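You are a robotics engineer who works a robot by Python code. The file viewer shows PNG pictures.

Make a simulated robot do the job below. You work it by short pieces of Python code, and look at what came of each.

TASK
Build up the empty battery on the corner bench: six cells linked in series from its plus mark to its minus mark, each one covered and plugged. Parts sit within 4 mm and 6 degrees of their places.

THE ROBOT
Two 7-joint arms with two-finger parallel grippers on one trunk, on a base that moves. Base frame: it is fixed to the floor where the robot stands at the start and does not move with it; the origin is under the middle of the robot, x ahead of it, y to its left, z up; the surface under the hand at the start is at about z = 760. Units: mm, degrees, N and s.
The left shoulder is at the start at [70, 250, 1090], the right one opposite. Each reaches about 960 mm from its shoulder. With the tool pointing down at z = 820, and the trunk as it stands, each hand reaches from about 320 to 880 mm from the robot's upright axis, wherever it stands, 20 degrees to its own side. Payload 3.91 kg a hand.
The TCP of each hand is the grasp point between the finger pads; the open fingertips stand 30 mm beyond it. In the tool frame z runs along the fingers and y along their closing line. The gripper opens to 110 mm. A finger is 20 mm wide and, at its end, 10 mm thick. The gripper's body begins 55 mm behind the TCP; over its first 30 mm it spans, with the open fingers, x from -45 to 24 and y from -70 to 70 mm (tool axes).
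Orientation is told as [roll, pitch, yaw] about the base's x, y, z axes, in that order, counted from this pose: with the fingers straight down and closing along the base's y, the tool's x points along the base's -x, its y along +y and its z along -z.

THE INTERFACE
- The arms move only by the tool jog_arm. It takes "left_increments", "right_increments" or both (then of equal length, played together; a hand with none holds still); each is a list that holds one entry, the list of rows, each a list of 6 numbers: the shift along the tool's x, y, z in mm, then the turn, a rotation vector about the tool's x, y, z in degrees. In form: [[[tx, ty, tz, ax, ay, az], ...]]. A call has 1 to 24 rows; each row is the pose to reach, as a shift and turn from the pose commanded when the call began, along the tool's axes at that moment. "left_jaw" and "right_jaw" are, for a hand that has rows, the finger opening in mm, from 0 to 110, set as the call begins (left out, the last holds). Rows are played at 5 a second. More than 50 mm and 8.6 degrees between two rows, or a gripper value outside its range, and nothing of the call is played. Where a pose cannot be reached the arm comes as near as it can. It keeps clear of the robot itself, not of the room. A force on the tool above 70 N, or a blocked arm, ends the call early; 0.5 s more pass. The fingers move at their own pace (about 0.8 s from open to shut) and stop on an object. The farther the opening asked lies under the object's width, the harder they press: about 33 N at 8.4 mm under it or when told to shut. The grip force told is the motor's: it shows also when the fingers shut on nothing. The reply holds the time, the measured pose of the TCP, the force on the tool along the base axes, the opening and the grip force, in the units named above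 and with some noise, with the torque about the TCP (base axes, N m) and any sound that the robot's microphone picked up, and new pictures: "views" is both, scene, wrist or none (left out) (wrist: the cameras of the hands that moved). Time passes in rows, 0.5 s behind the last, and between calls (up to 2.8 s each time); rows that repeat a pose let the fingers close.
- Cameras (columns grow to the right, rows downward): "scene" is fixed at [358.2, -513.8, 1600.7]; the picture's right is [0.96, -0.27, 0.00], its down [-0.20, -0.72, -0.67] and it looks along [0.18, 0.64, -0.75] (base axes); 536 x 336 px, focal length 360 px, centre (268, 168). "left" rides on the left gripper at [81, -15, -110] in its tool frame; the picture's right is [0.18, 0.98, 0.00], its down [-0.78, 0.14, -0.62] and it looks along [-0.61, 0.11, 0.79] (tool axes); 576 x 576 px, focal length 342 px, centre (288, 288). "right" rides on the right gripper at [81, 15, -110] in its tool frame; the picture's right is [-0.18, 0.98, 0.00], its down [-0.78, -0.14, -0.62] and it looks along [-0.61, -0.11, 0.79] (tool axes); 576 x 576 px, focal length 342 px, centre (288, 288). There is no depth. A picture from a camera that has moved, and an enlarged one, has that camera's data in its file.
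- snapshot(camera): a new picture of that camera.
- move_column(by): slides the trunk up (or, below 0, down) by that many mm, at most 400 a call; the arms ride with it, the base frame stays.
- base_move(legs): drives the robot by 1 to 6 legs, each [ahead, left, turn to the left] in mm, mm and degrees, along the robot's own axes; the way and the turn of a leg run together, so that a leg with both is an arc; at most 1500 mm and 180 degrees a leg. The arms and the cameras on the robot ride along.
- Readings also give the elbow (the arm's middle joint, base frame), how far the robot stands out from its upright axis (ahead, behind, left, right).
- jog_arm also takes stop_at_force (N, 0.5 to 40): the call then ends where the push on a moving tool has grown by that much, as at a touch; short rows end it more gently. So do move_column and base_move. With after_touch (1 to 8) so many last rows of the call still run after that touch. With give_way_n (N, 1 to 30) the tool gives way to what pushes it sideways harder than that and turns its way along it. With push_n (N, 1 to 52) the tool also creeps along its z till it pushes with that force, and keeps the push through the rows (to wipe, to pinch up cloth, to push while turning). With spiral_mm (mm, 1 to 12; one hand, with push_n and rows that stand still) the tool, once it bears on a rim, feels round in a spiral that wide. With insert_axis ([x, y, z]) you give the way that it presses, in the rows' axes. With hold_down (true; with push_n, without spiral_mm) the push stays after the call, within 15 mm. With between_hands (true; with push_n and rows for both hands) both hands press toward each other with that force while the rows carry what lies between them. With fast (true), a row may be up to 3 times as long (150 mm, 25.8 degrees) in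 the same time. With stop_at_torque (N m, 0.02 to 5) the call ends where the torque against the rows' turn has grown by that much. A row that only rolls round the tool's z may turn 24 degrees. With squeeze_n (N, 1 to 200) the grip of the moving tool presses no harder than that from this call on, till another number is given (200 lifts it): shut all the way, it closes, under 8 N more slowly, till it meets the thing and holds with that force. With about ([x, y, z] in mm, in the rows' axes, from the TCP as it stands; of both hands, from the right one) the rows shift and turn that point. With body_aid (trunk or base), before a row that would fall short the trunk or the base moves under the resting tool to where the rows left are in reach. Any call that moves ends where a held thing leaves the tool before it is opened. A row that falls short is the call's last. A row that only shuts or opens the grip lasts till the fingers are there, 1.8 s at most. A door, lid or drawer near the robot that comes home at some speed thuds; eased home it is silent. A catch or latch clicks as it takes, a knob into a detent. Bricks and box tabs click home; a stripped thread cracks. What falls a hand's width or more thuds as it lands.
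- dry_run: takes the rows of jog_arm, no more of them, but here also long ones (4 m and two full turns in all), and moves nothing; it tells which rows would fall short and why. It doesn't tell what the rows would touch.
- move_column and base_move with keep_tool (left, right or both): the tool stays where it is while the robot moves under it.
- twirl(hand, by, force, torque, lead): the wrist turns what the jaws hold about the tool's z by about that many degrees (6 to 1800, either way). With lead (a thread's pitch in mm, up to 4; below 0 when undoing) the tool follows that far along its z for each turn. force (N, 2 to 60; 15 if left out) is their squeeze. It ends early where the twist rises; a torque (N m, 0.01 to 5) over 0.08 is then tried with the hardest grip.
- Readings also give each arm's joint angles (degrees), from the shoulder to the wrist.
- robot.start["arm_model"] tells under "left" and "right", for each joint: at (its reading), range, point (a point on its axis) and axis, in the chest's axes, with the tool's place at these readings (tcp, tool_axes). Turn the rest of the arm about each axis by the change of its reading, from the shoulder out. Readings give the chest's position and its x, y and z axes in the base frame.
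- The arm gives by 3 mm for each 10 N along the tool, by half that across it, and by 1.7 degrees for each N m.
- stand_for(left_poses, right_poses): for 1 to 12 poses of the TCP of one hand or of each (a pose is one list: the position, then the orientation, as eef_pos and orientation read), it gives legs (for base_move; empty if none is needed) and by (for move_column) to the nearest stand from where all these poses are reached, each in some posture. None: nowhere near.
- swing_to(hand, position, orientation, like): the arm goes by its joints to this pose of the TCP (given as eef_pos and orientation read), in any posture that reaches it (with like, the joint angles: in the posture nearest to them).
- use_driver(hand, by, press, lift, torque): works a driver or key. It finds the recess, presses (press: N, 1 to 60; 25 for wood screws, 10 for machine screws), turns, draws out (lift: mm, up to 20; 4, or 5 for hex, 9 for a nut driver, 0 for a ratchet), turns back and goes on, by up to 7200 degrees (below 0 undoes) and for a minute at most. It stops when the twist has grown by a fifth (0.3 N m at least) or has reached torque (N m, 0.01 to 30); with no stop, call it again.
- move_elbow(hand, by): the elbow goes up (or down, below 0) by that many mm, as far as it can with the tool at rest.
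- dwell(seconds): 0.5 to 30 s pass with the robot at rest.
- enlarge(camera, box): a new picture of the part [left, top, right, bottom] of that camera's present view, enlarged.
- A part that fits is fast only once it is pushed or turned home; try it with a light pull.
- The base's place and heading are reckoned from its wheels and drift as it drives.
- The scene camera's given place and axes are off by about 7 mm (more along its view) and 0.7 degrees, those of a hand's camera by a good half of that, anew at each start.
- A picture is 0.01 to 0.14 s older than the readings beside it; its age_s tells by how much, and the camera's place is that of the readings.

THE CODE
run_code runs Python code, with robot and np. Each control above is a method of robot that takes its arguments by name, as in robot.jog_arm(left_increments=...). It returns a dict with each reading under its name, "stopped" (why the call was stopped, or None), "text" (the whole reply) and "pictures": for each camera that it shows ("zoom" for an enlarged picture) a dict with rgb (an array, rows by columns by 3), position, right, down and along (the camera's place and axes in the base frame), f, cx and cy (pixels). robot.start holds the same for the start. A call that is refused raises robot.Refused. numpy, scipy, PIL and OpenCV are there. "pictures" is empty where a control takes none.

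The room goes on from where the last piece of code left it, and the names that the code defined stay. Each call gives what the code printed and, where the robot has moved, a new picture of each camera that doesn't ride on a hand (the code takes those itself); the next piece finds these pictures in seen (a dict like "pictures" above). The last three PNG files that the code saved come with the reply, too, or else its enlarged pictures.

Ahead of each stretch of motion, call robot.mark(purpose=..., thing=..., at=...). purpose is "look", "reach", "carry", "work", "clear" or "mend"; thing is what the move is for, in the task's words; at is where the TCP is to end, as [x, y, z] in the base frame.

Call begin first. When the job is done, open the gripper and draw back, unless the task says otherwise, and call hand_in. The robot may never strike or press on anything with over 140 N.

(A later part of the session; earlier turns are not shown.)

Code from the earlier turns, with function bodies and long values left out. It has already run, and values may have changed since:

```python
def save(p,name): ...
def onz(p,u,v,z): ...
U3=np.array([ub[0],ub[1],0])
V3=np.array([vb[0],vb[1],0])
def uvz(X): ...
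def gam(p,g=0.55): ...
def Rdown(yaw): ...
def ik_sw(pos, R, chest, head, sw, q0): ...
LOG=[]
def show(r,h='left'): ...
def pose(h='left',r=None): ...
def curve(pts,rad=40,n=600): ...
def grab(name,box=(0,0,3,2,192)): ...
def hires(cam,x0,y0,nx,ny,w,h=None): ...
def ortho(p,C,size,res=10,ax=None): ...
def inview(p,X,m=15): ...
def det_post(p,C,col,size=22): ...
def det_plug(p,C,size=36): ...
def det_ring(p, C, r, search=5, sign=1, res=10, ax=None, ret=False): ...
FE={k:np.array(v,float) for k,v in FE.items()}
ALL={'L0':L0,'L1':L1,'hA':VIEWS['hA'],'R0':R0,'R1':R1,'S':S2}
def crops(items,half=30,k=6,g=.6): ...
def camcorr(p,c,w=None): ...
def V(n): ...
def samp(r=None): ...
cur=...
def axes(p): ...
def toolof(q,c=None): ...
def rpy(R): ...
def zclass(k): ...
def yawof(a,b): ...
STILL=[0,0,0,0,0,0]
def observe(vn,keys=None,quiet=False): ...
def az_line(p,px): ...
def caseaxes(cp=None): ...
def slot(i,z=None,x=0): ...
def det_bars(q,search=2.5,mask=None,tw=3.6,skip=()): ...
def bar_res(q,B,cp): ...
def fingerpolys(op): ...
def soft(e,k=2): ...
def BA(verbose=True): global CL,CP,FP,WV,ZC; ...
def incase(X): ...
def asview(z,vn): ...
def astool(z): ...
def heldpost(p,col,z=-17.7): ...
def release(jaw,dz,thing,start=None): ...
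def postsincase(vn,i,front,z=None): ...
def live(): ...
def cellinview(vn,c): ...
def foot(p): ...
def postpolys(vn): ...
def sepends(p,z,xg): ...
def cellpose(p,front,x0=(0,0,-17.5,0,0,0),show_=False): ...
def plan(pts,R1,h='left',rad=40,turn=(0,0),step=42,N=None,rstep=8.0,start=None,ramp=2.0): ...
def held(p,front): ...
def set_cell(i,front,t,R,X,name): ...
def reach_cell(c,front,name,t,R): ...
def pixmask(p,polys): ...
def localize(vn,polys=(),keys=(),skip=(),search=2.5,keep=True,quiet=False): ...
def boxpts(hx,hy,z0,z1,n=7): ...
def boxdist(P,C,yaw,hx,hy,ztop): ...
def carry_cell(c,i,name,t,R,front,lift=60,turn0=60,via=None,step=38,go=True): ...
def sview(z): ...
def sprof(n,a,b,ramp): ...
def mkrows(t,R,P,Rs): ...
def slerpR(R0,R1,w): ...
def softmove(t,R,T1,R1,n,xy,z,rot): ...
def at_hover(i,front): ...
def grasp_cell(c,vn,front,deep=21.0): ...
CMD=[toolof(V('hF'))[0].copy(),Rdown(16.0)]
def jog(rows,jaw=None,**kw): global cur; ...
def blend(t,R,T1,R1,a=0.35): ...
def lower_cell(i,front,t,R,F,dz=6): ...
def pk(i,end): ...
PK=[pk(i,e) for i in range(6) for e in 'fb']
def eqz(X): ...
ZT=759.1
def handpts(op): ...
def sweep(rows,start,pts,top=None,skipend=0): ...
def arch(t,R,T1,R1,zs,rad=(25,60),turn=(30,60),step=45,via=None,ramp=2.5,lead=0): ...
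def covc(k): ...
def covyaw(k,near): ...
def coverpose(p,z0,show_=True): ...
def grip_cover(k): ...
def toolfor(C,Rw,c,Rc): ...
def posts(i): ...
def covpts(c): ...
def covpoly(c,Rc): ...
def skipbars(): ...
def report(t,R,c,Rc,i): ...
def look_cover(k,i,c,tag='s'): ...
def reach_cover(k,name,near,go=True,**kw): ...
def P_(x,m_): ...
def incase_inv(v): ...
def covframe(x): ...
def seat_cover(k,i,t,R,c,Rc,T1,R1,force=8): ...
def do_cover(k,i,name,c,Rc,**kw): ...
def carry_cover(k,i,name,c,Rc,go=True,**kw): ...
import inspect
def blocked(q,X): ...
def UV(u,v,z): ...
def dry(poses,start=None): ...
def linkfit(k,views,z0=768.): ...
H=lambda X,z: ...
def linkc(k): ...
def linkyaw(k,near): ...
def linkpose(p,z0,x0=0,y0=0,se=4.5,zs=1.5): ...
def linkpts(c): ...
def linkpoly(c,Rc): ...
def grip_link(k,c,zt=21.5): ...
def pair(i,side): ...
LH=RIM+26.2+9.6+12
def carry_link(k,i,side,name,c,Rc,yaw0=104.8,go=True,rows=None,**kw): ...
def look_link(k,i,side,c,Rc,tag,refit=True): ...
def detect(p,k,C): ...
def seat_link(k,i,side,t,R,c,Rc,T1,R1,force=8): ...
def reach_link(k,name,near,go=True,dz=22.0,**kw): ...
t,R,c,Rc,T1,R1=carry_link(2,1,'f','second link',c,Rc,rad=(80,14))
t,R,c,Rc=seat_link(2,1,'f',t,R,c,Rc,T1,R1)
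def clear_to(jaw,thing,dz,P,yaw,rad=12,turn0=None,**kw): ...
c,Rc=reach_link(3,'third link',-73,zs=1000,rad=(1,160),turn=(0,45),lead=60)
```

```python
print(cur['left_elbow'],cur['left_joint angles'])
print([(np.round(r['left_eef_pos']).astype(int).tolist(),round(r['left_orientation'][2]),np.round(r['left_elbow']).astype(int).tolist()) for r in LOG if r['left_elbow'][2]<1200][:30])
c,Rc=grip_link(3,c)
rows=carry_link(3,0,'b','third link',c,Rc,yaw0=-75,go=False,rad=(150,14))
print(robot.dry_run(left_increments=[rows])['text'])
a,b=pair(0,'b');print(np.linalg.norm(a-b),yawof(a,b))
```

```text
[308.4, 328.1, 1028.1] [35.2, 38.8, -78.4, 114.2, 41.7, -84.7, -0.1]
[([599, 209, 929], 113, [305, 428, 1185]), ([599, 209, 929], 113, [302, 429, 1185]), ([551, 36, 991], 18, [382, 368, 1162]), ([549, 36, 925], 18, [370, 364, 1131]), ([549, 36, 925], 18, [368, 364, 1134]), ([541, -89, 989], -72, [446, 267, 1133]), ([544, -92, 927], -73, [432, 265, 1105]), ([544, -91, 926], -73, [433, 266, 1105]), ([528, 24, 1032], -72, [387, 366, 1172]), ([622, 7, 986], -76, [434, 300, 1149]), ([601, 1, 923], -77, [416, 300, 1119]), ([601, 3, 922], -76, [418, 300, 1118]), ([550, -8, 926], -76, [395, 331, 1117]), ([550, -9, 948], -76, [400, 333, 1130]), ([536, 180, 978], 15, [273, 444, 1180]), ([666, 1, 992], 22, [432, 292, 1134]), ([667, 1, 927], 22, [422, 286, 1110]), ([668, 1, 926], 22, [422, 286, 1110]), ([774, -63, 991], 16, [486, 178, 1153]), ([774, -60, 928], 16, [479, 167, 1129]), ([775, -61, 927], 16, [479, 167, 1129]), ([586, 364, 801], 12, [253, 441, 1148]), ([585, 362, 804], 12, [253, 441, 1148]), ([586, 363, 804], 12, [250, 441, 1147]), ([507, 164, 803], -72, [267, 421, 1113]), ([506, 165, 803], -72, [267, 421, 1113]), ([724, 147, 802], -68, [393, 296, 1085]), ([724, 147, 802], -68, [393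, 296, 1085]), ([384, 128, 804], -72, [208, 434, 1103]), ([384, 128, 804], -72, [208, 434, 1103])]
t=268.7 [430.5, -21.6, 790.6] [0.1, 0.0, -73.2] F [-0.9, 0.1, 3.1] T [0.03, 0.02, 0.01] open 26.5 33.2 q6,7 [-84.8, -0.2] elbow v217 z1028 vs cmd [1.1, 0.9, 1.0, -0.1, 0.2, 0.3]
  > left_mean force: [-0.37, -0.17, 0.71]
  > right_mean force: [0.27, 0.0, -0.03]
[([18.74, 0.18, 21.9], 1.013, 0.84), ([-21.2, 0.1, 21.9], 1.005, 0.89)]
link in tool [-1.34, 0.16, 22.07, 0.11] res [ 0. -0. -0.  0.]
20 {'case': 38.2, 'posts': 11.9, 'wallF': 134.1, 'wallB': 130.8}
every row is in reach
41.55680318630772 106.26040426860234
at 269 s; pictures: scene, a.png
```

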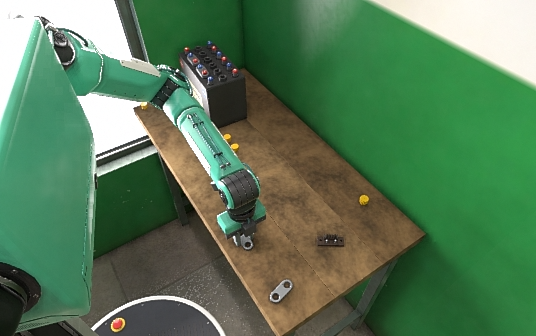

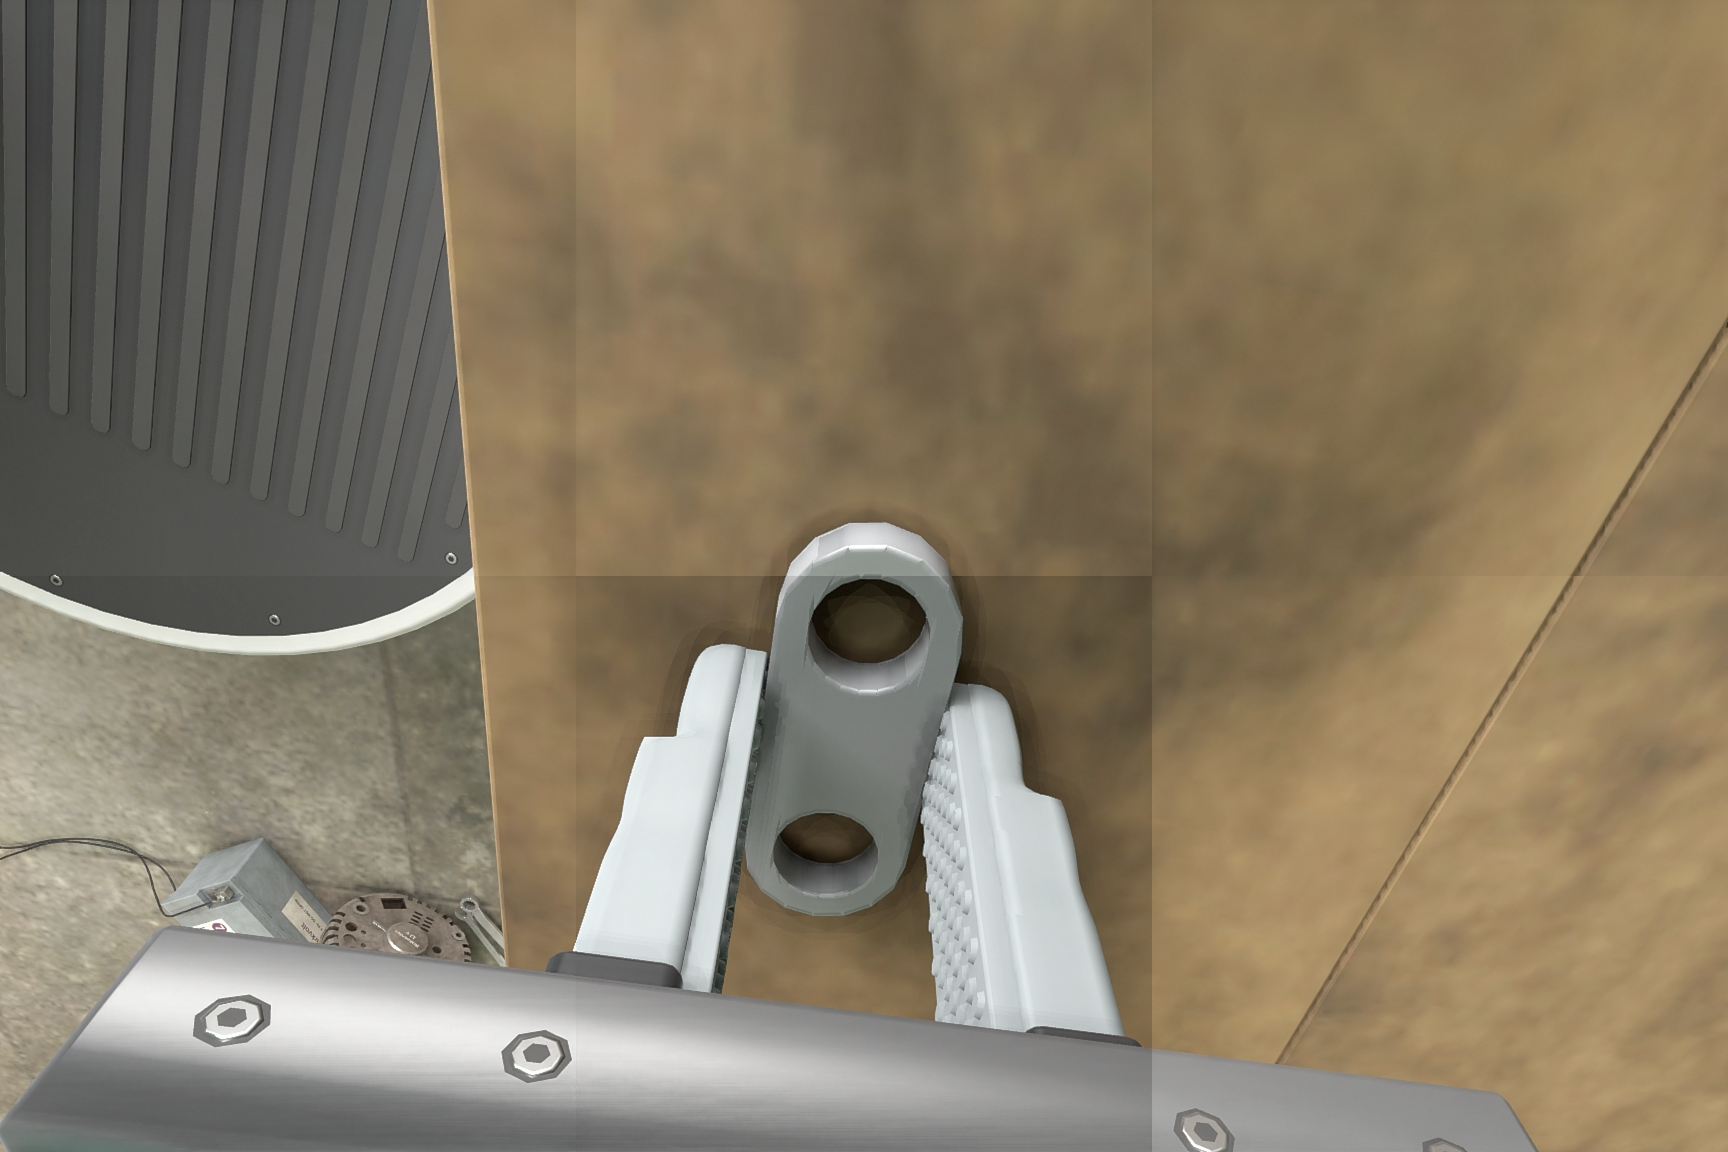

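```python
t,R,c,Rc,T1,R1=carry_link(3,0,'b','third link',c,Rc,yaw0=-75,rad=(150,14))
q=V('l3h')
for k in PK:
    if inview(q,FE[k],25):
        X=detect(q,k,FE[k])
        if X is not None: print(k,np.round(incase(X)-incase(FE[k]),2))
```

```text
20 {'case': 38.2, 'posts': 11.9, 'wallF': 134.1, 'wallB': 130.8}
t=273.4 [518.0, 500.1, 999.9] [0.2, 0.0, -73.6] F [0.9, 0.9, -0.9] T [-0.01, -0.02, 0.0] open 26.5 33.3 q6,7 [-77.9, -71.9] elbow v415 z1268 vs cmd [-0.5, 2.7, 0.3, -0.1, -0.0, 0.4]
[([18.78, 0.13, 22.07], 1.005, 0.91), ([-21.32, 0.12, 22.07], 1.006, 0.85)]
link in tool [-1.17, 0.11, 21.93, 0.02] res [-0.   0.2  0.  -0.3]
l3h {'p0f-': 0.06, 'p1f+': 0.04, 'p2f-': 0.05, 'p2b+': 0.01, 'boss2': 0.04} vs reading [ 0.5  0.5 -0.5] case [44.49, -77.79, 69.94] rpy [0.17, 0.02, -73.61]
holes vs posts [[1.63, 1.89, 21.79], [1.59, 0.33, 21.81]] top over rim 48.01
p0f- [ 0.  -0.1 -0. ]
p1f+ [-0. -0.  0.]
p2f- [-0. -0. -0.]
p2b+ [-0. -0. -0.]
at 273 s; pictures: scene, a.png
```

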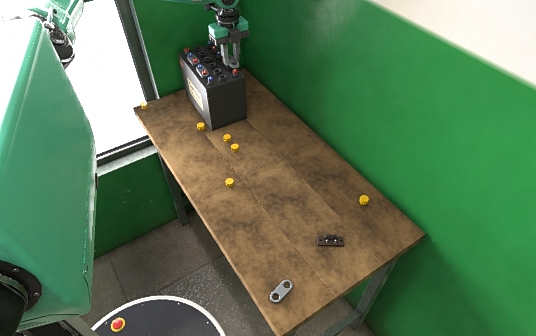

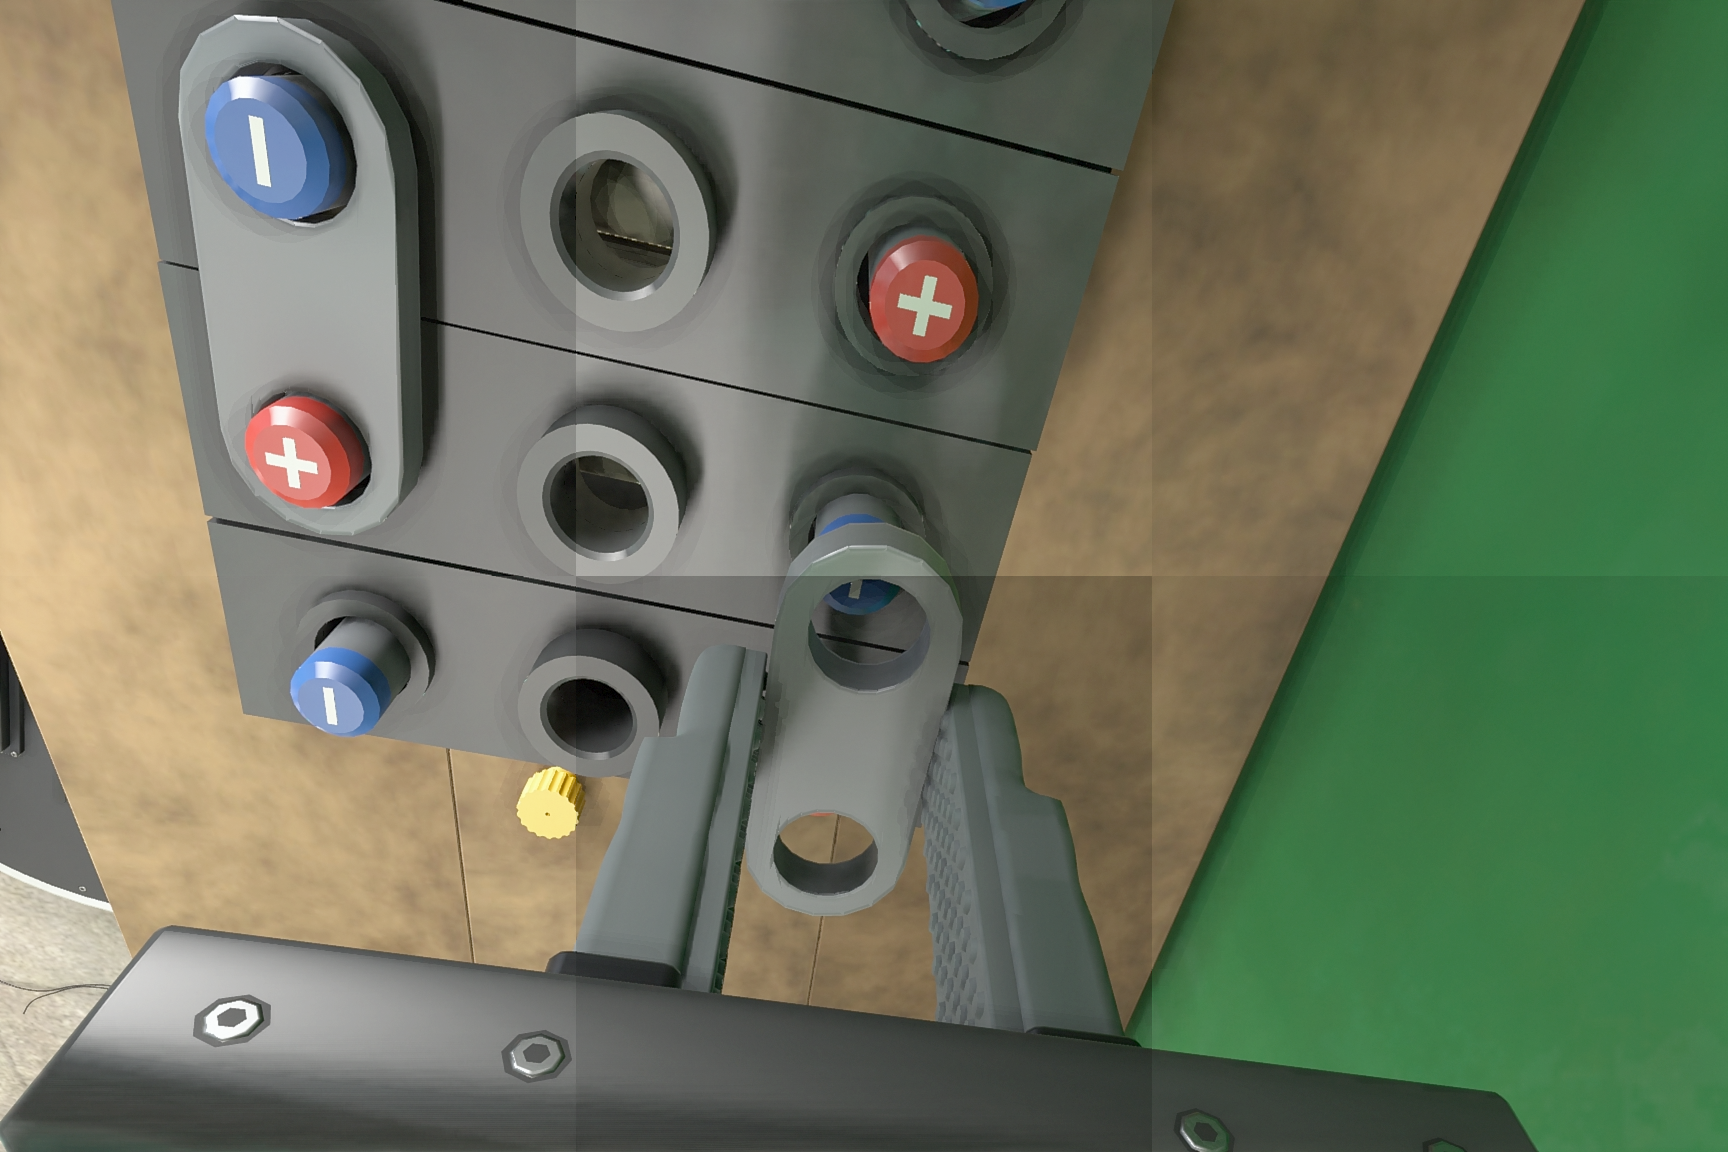

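```python
t,R,c,Rc=seat_link(3,0,'b',t,R,c,Rc,T1,R1)
```

```text
t=275.6 [517.2, 497.5, 969.8] [0.1, 0.0, -73.6] F [-1.4, 1.7, 3.6] T [-0.02, 0.08, -0.03] open 26.5 33.0 q6,7 [-74.5, -71.8] elbow v419 z1258 vs cmd [-0.4, 1.3, 2.2, -0.0, -0.0, 0.4]
l3s {'p0f-': 0.05, 'p0b+': 0.04, 'p1f+': 0.08, 'p1b-': 0.03, 'p2f-': 0.05, 'p2b+': 0.05, 'boss2': 0.04} vs reading [ 0.1  0.8 -0.5] case [42.77, -79.65, 39.89] rpy [0.12, 0.05, -73.65]
holes vs posts [[-0.13, 0.04, -8.27], [-0.13, -1.51, -8.23]] top over rim 17.97
at 276 s; pictures: scene, a.png
```

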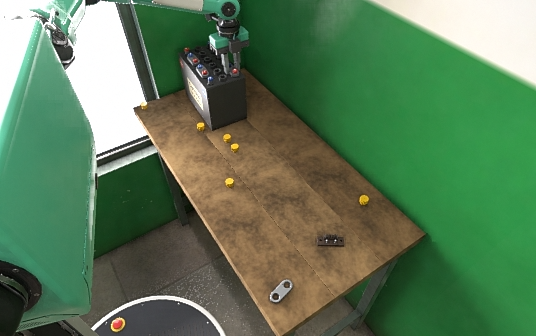

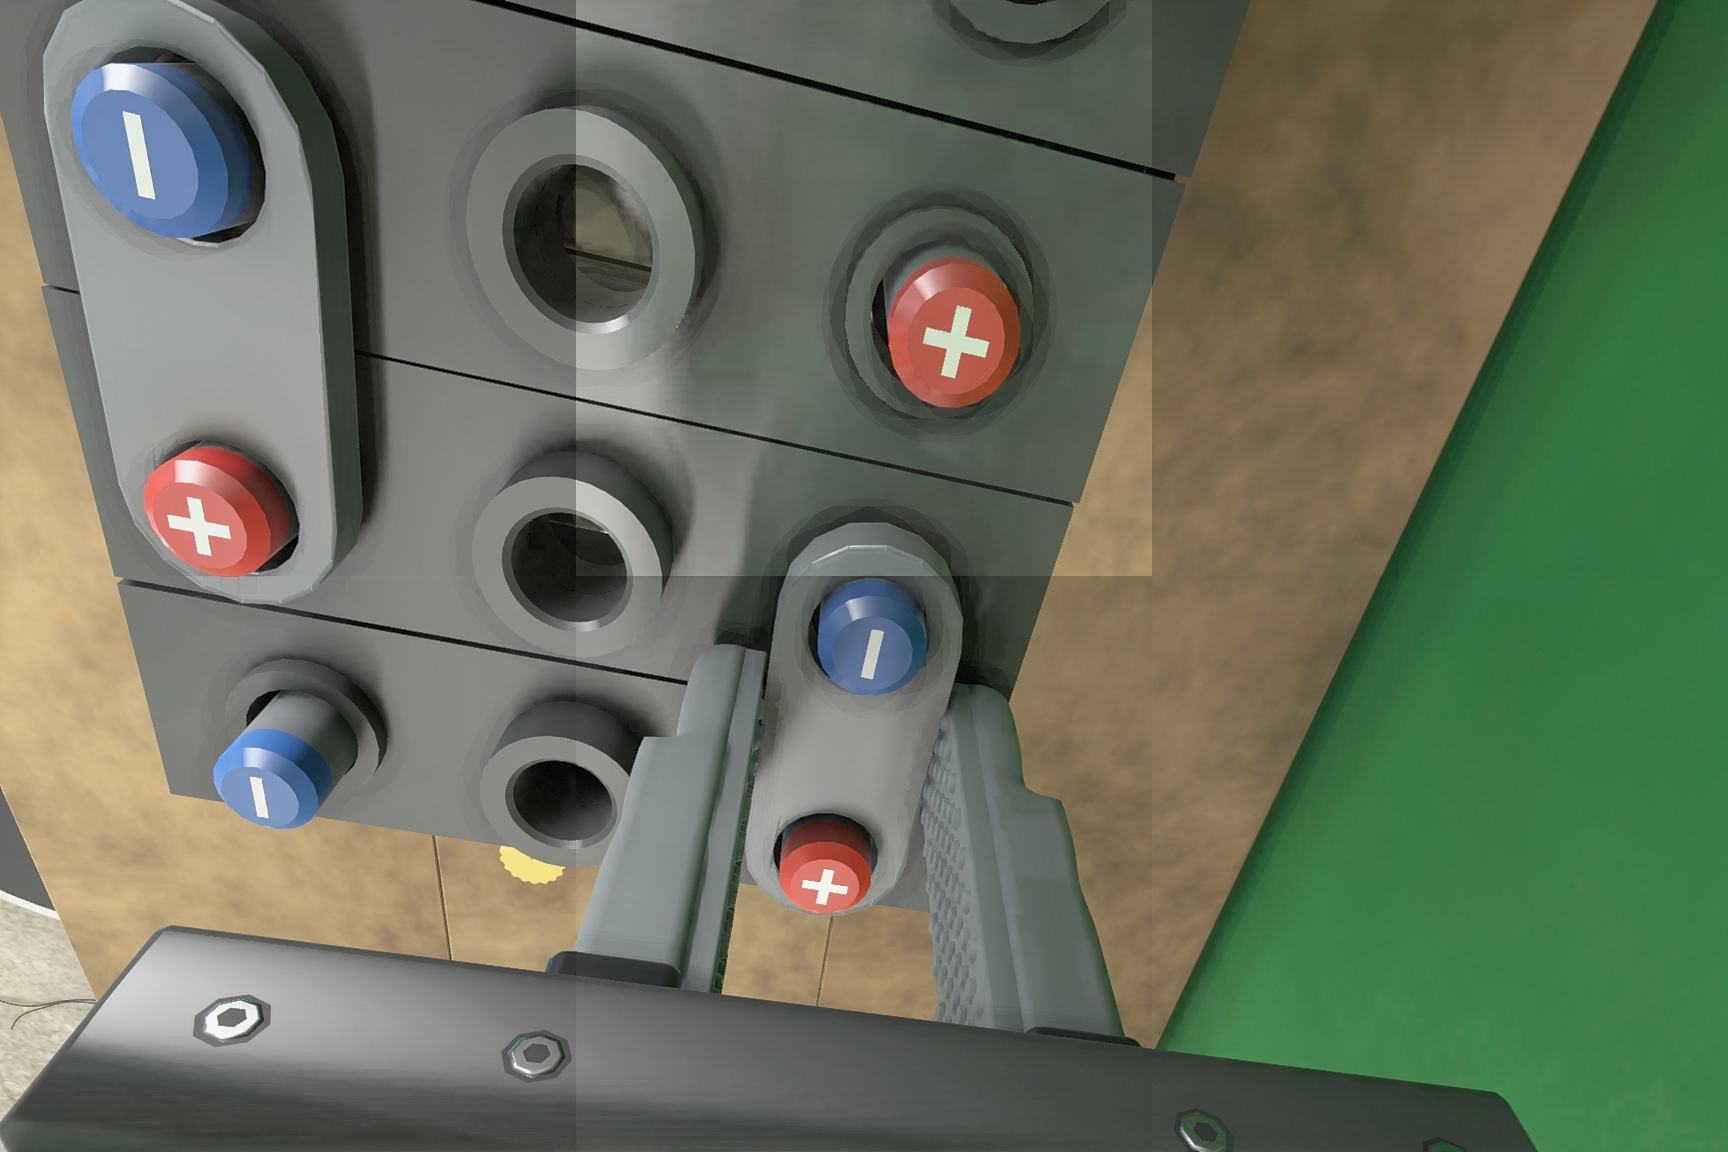

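```python
release(33,30,'third link')
c,Rc=reach_link(4,'fourth link',30,rad=(8,150),turn=(50,70),lead=70,step=47)
```

```text
t=278.1 [516.5, 498.6, 998.0] [0.1, 0.0, -73.6] F [0.0, 0.2, 0.0] T [0.0, 0.01, -0.01] open 32.6 0.1 q6,7 [-77.7, -71.6] elbow v421 z1266 vs cmd [-1.1, 2.4, 0.4, -0.0, -0.0, 0.4]
21 {'case': 38.5, 'posts': 12.2, 'wallF': 134.5, 'wallB': 132.0}
t=283.4 [483.8, -182.2, 789.6] [-0.1, 0.2, 30.4] F [0.5, -0.5, 0.0] T [0.02, -0.01, 0.0] open 40.5 0.0 q6,7 [-89.7, 106.2] elbow v49 z1000 vs cmd [0.8, 2.3, -0.3, -0.2, 0.1, 0.1]
[([18.68, -0.28, 21.8], 1.001, 0.75), ([-21.54, -0.28, 21.8], 1.01, 0.78)]
link in tool [-1.03, -0.33, 21.17, 0.0] res [-0.   0.1  0.  -0.1]
at 283 s; pictures: scene, b.png
```

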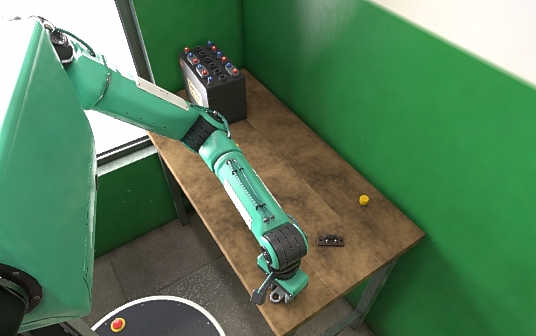

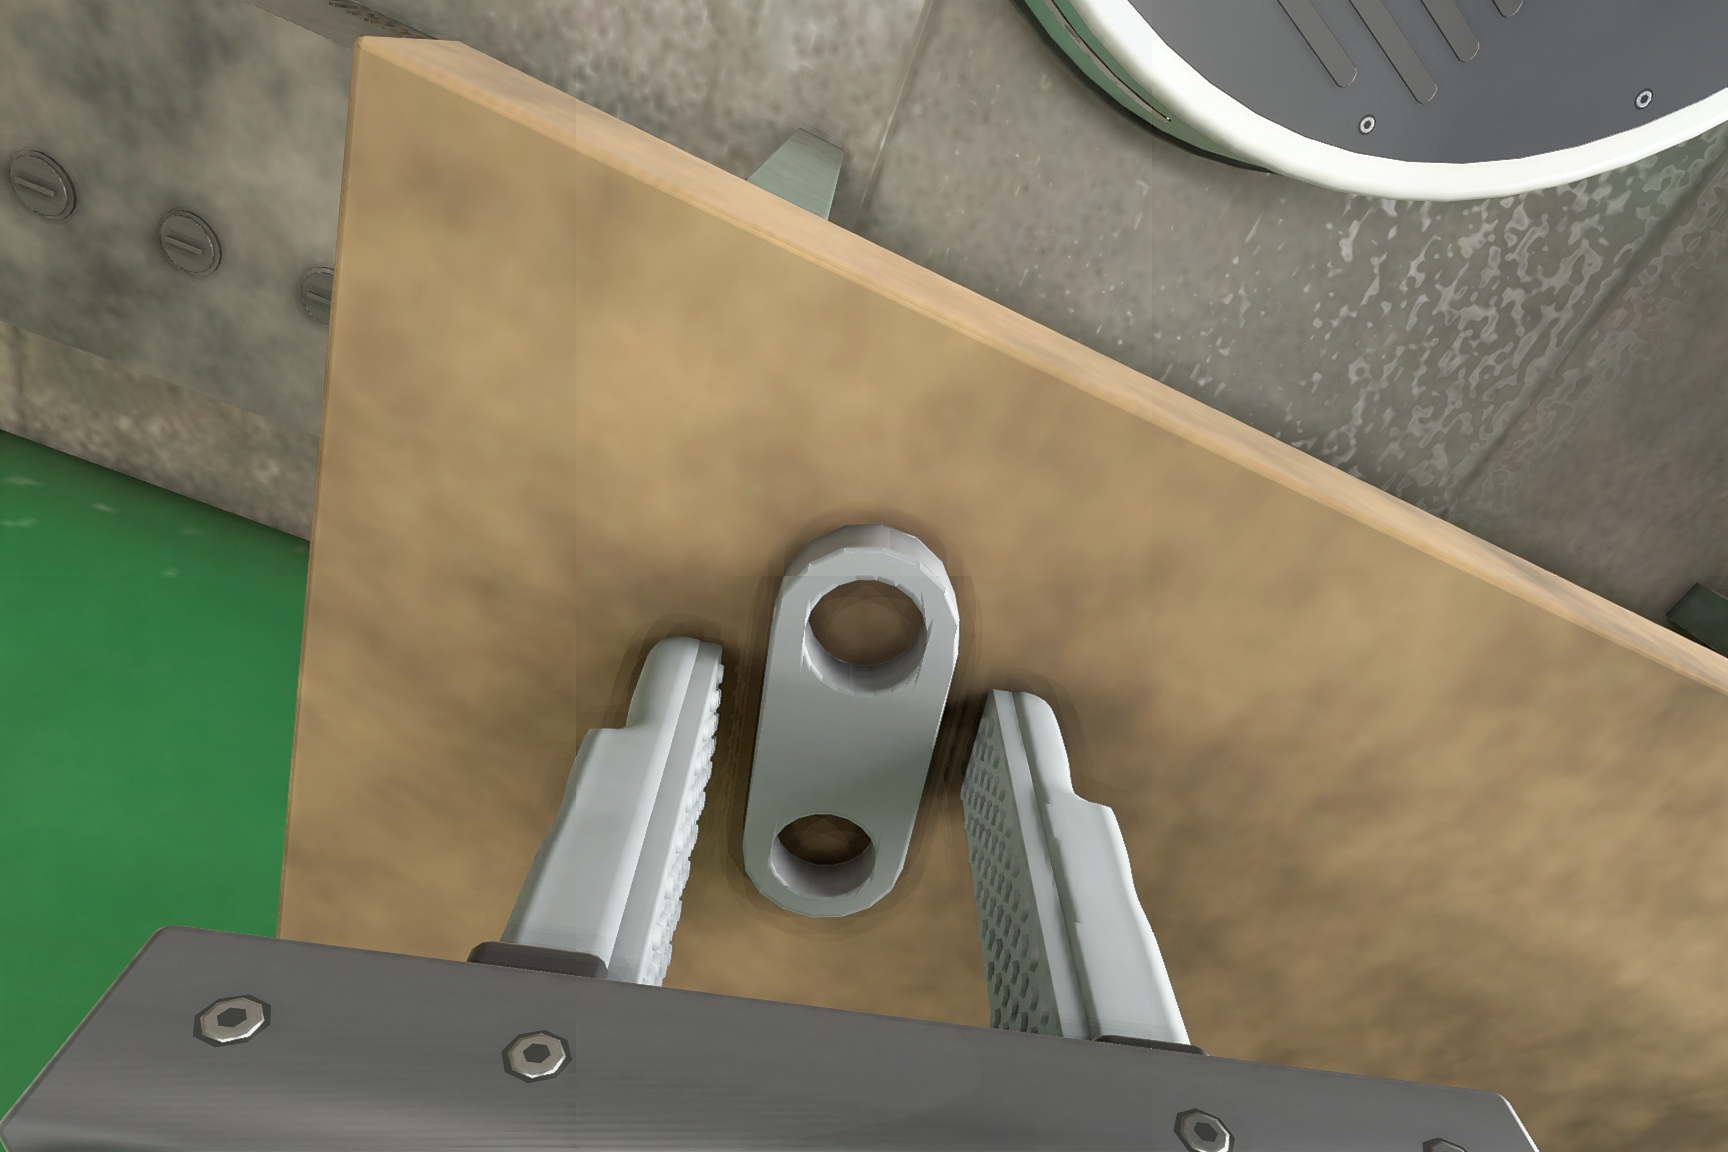

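```python
c,Rc=grip_link(4,c)
localize('l4p',[],keys=['link4a','link4b'],skip='all',keep=False);q=V('l4p')
print('leg',[uvz(onz(q,*px,0)) for px in ((803,128),(843,150))],'far leg',uvz(onz(q,1700,585,0)),'edge',uvz(onz(q,360,38,ZT)))
t,R=pose();a,b=pair(2,'b');C=(a+b)/2;C[2]=LH
T1,R1=toolfor(C,Rdown(yawof(a,b)),c,Rc);zs=T1[2]+12
rows=plan([t+[0,0,55],[500,300,zs],np.r_[T1[:2],zs],T1],R1,start=(t,R),rad=[45,150,14],turn=(70,40),step=47,ramp=2.8)
print(len(rows),robot.dry_run(left_increments=[rows])['text'])
if len(rows)<24:rows.append(rows[-1])
t,R,c,Rc,T1,R1=carry_link(4,2,'b','fourth link',c,Rc,rows=rows)
```

```text
t=284.3 [484.2, -181.9, 789.7] [0.0, 0.2, 30.4] F [-0.6, -0.7, 0.4] T [-0.01, -0.03, 0.02] open 26.5 33.0 q6,7 [-89.8, 106.2] elbow v49 z1000 vs cmd [1.2, 2.6, -0.2, -0.1, 0.1, 0.1]
  > left_mean force: [-0.18, 0.01, 0.18]
  > right_mean force: [0.14, -0.19, -0.08]
[([19.3, 0.03, 21.17], 0.999, 0.72), ([-20.68, 0.02, 21.17], 1.007, 0.83)]
link in tool [-0.73, 0.03, 21.23, 0.01] res [ 0. -0. -0.  0.]
l4p {'link4a': 0.44, 'link4b': 0.24} vs reading [ 1.3 -0.4  0.6] case [-162.54, -729.73, -139.26] rpy [-0.07, 0.21, 30.43]
leg [array([ 378., -381.,    0.]), array([ 379. , -349.7,    0. ])] far leg [380.7 501.2   0. ] edge [ 346.4 -405.1  759.1]
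21 every row is in reach
22 {'case': 38.2, 'posts': 11.9, 'wallF': 112.3, 'wallB': 125.5}
t=289.7 [496.2, 572.7, 1000.4] [-0.2, -0.3, 105.2] F [0.6, 0.5, -0.1] T [0.0, 0.0, -0.01] open 26.5 33.0 q6,7 [-76.4, 95.7] elbow v423 z1278 vs cmd [-1.7, 0.9, 0.0, 0.2, 0.0, 0.2]
[([19.34, 0.02, 21.23], 0.996, 0.93), ([-20.58, 0.12, 21.23], 0.998, 1.0)]
link in tool [-0.69, 0.08, 21.34, -0.14] res [ 0.  -0.2 -0.   0.2]
l4h {'p0f-': 0.05, 'p1f+': 0.05, 'p1b-': 0.08, 'p2f-': 0.01, 'p3f+': 0.04, 'p4f-': 0.03, 'p4b+': 0.04, 'boss1': 0.08, 'boss2': 0.06} vs reading [ 0.6  1.  -0.4] case [42.25, -1.51, 70.61] rpy [-0.2, -0.32, 105.21]
holes vs posts [[-1.38, -0.86, 22.94], [-1.55, -0.5, 23.17]] top over rim 49.27
at 290 s; pictures: scene, a.png
```

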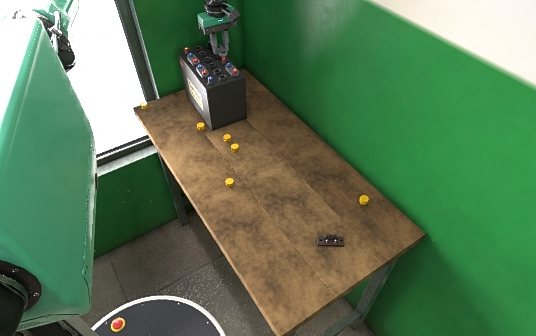

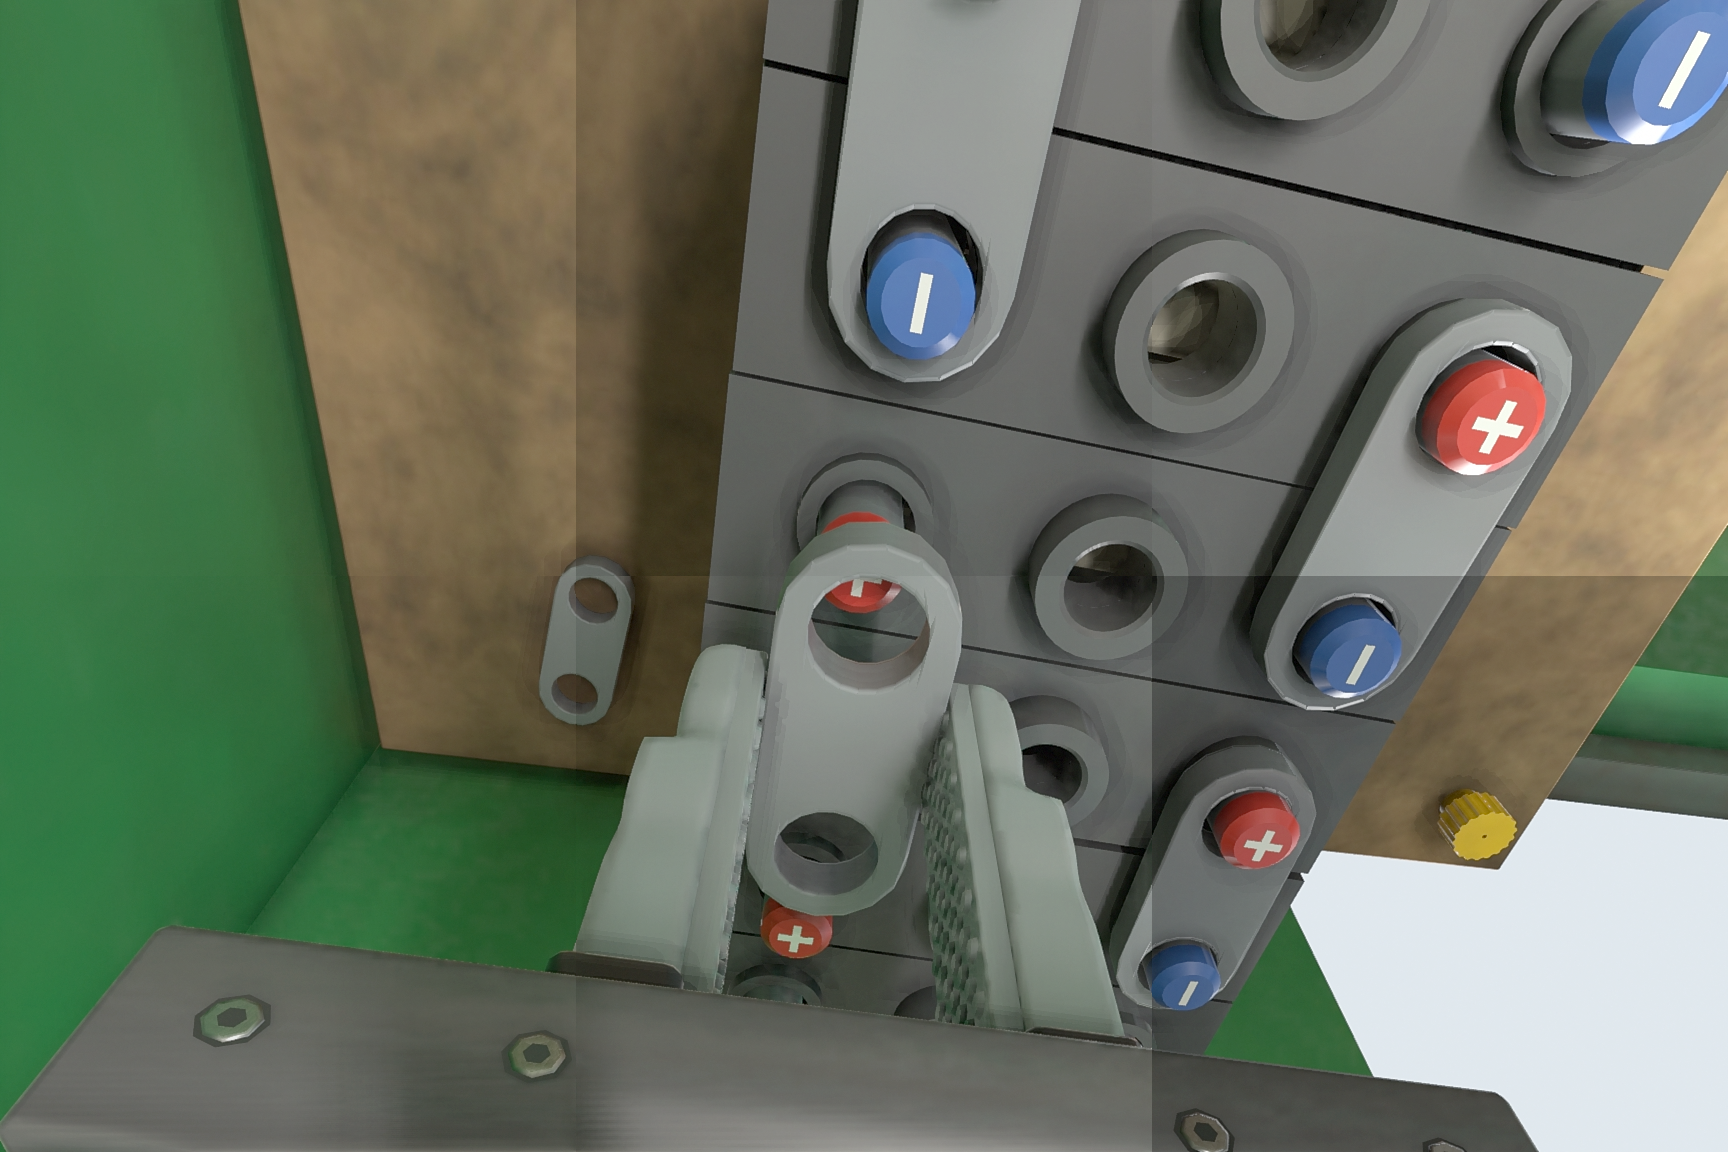

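```python
t,R,c,Rc=seat_link(4,2,'b',t,R,c,Rc,T1,R1)
for vn in ('l4h','l4s'):
    for k in ('link5a','link5b'):
        o=det_ring(V(vn),FE[k],8.65,5,0,ret=True);print(vn,k,uvz(o[0]),incase(o[0]),o[1:])
        if vn=='l4h':FE[k]=o[0]
print(linkyaw(5,100),uvz(linkc(5)),incase(linkc(5)))
```

```text
t=291.7 [499.3, 574.5, 968.2] [0.0, 0.0, 105.2] F [1.5, 1.7, 1.4] T [-0.04, -0.08, 0.02] open 26.5 33.8 q6,7 [-74.0, 94.7] elbow v420 z1262 vs cmd [0.3, 1.8, 0.9, 0.2, 0.0, 0.3]
l4s {'p1f+': 0.09, 'p1b-': 0.09, 'p2f-': 0.09, 'p2b+': 0.03, 'p3f+': 0.06, 'p3b-': 0.06, 'boss1': 0.08, 'boss2': 0.05} vs reading [-0.7  0.1  1.4] case [44.16, -1.12, 40.18] rpy [0.02, 0.1, 105.2]
holes vs posts [[0.45, -0.62, -7.34], [0.28, -0.26, -7.41]] top over rim 18.84
l4h link5a [743.5 512.8 768.5] [ 129.1  124.2 -160.9] (np.float64(8.620345333870315), np.float64(1.0))
l4h link5b [735.2 473.7 768.5] [ 123.    84.7 -160.9] (np.float64(8.63600976502958), np.float64(1.0))
l4s link5a [743.9 513.4 768.5] [ 129.4  124.8 -160.9] (np.float64(8.630294868699796), np.float64(1.0))
l4s link5b [735.5 474.2 768.5] [ 123.3   85.2 -160.9] (np.float64(8.653857153419349), np.float64(1.0))
95.97923244632628 [739.4 493.3 768.5] [ 126.   104.5 -160.9]
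at 292 s; pictures: scene, a.png
```

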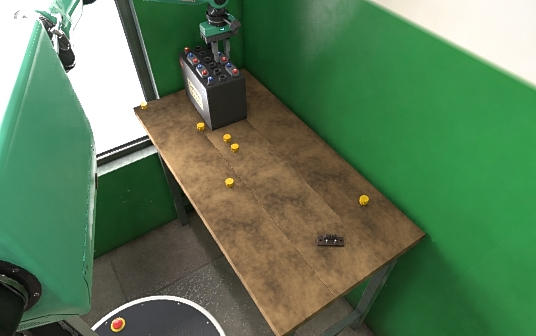

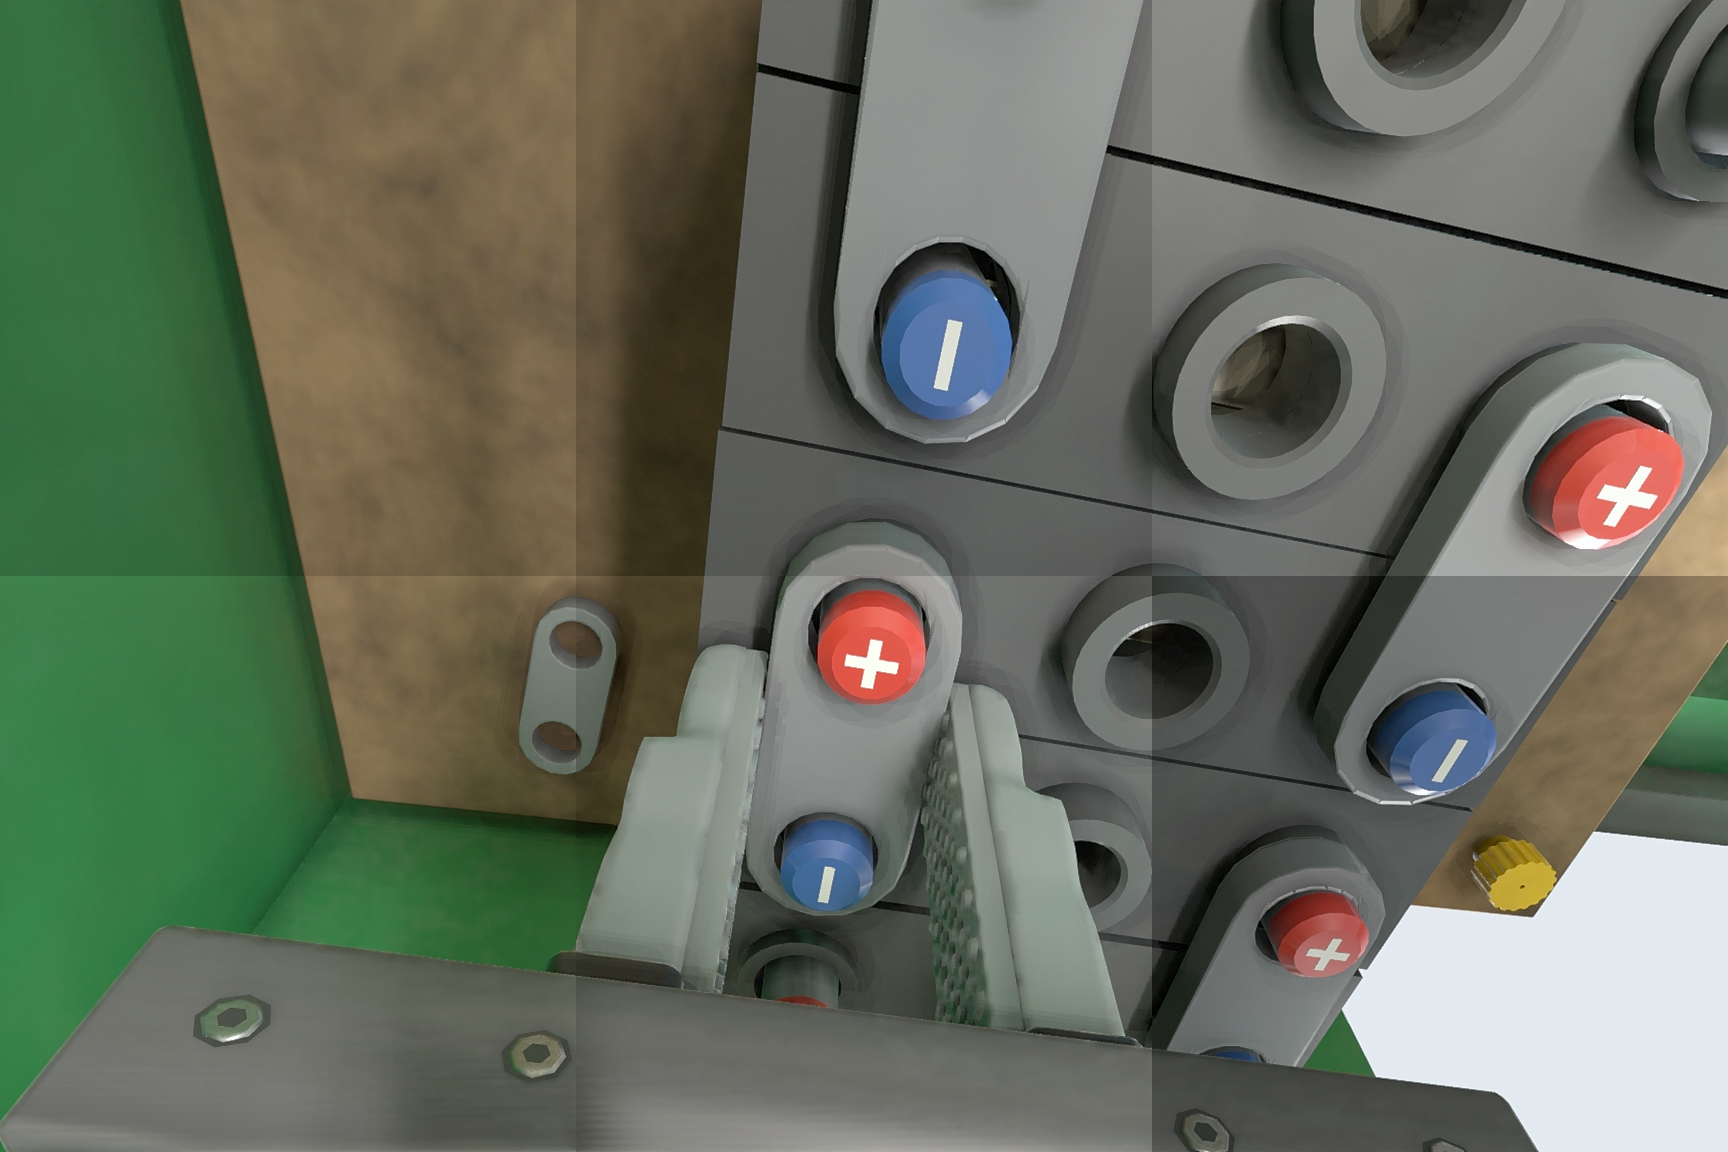

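```python
release(33,32,'fourth link')
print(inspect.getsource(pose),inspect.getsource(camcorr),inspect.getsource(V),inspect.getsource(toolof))
d=U3*98+V3*25;t,R=pose();print(d,uvz(t+d))
robot.mark(purpose='reach',thing='fifth link, behind the case',at=(t+d).round().tolist())
r=robot.base_move(legs=[[round(float(d[0]),1),round(float(d[1]),1),0]]);print(r['text']);cur=r;CMD[0],CMD[1]=pose()
p=grab('b1');ALL['b1']=p;save(gam(p,.7),'a.png')
```

```text
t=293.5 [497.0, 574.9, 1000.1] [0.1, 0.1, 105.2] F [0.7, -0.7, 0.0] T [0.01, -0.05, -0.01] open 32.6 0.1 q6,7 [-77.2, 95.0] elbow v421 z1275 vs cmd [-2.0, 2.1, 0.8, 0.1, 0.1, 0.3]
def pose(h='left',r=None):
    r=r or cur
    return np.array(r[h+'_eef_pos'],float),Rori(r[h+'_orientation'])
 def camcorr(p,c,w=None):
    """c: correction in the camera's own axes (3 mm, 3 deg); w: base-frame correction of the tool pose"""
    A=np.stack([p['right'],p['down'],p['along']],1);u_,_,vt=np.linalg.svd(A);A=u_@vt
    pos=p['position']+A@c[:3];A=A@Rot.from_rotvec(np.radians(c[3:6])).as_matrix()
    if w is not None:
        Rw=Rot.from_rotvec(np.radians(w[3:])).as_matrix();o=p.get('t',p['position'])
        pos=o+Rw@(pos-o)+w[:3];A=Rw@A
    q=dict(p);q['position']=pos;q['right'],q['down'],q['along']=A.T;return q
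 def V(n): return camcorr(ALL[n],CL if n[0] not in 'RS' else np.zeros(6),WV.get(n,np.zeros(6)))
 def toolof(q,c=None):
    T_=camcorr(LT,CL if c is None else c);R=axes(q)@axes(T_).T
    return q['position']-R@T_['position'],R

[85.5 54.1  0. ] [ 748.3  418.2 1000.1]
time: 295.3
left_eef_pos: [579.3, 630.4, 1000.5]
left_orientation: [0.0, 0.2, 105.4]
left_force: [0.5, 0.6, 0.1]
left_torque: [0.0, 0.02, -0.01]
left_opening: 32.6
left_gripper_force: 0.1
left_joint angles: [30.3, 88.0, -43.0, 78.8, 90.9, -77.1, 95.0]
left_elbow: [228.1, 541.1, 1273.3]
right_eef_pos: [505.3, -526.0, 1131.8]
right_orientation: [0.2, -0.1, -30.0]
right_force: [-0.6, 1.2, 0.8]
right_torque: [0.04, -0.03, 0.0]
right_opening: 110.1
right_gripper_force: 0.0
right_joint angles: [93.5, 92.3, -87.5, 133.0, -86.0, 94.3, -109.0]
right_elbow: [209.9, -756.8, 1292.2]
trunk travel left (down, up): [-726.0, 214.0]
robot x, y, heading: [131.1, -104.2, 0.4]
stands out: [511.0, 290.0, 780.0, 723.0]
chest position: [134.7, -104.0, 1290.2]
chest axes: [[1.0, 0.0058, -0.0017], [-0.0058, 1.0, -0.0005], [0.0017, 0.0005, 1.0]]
at 295 s; pictures: scene, a.png
```

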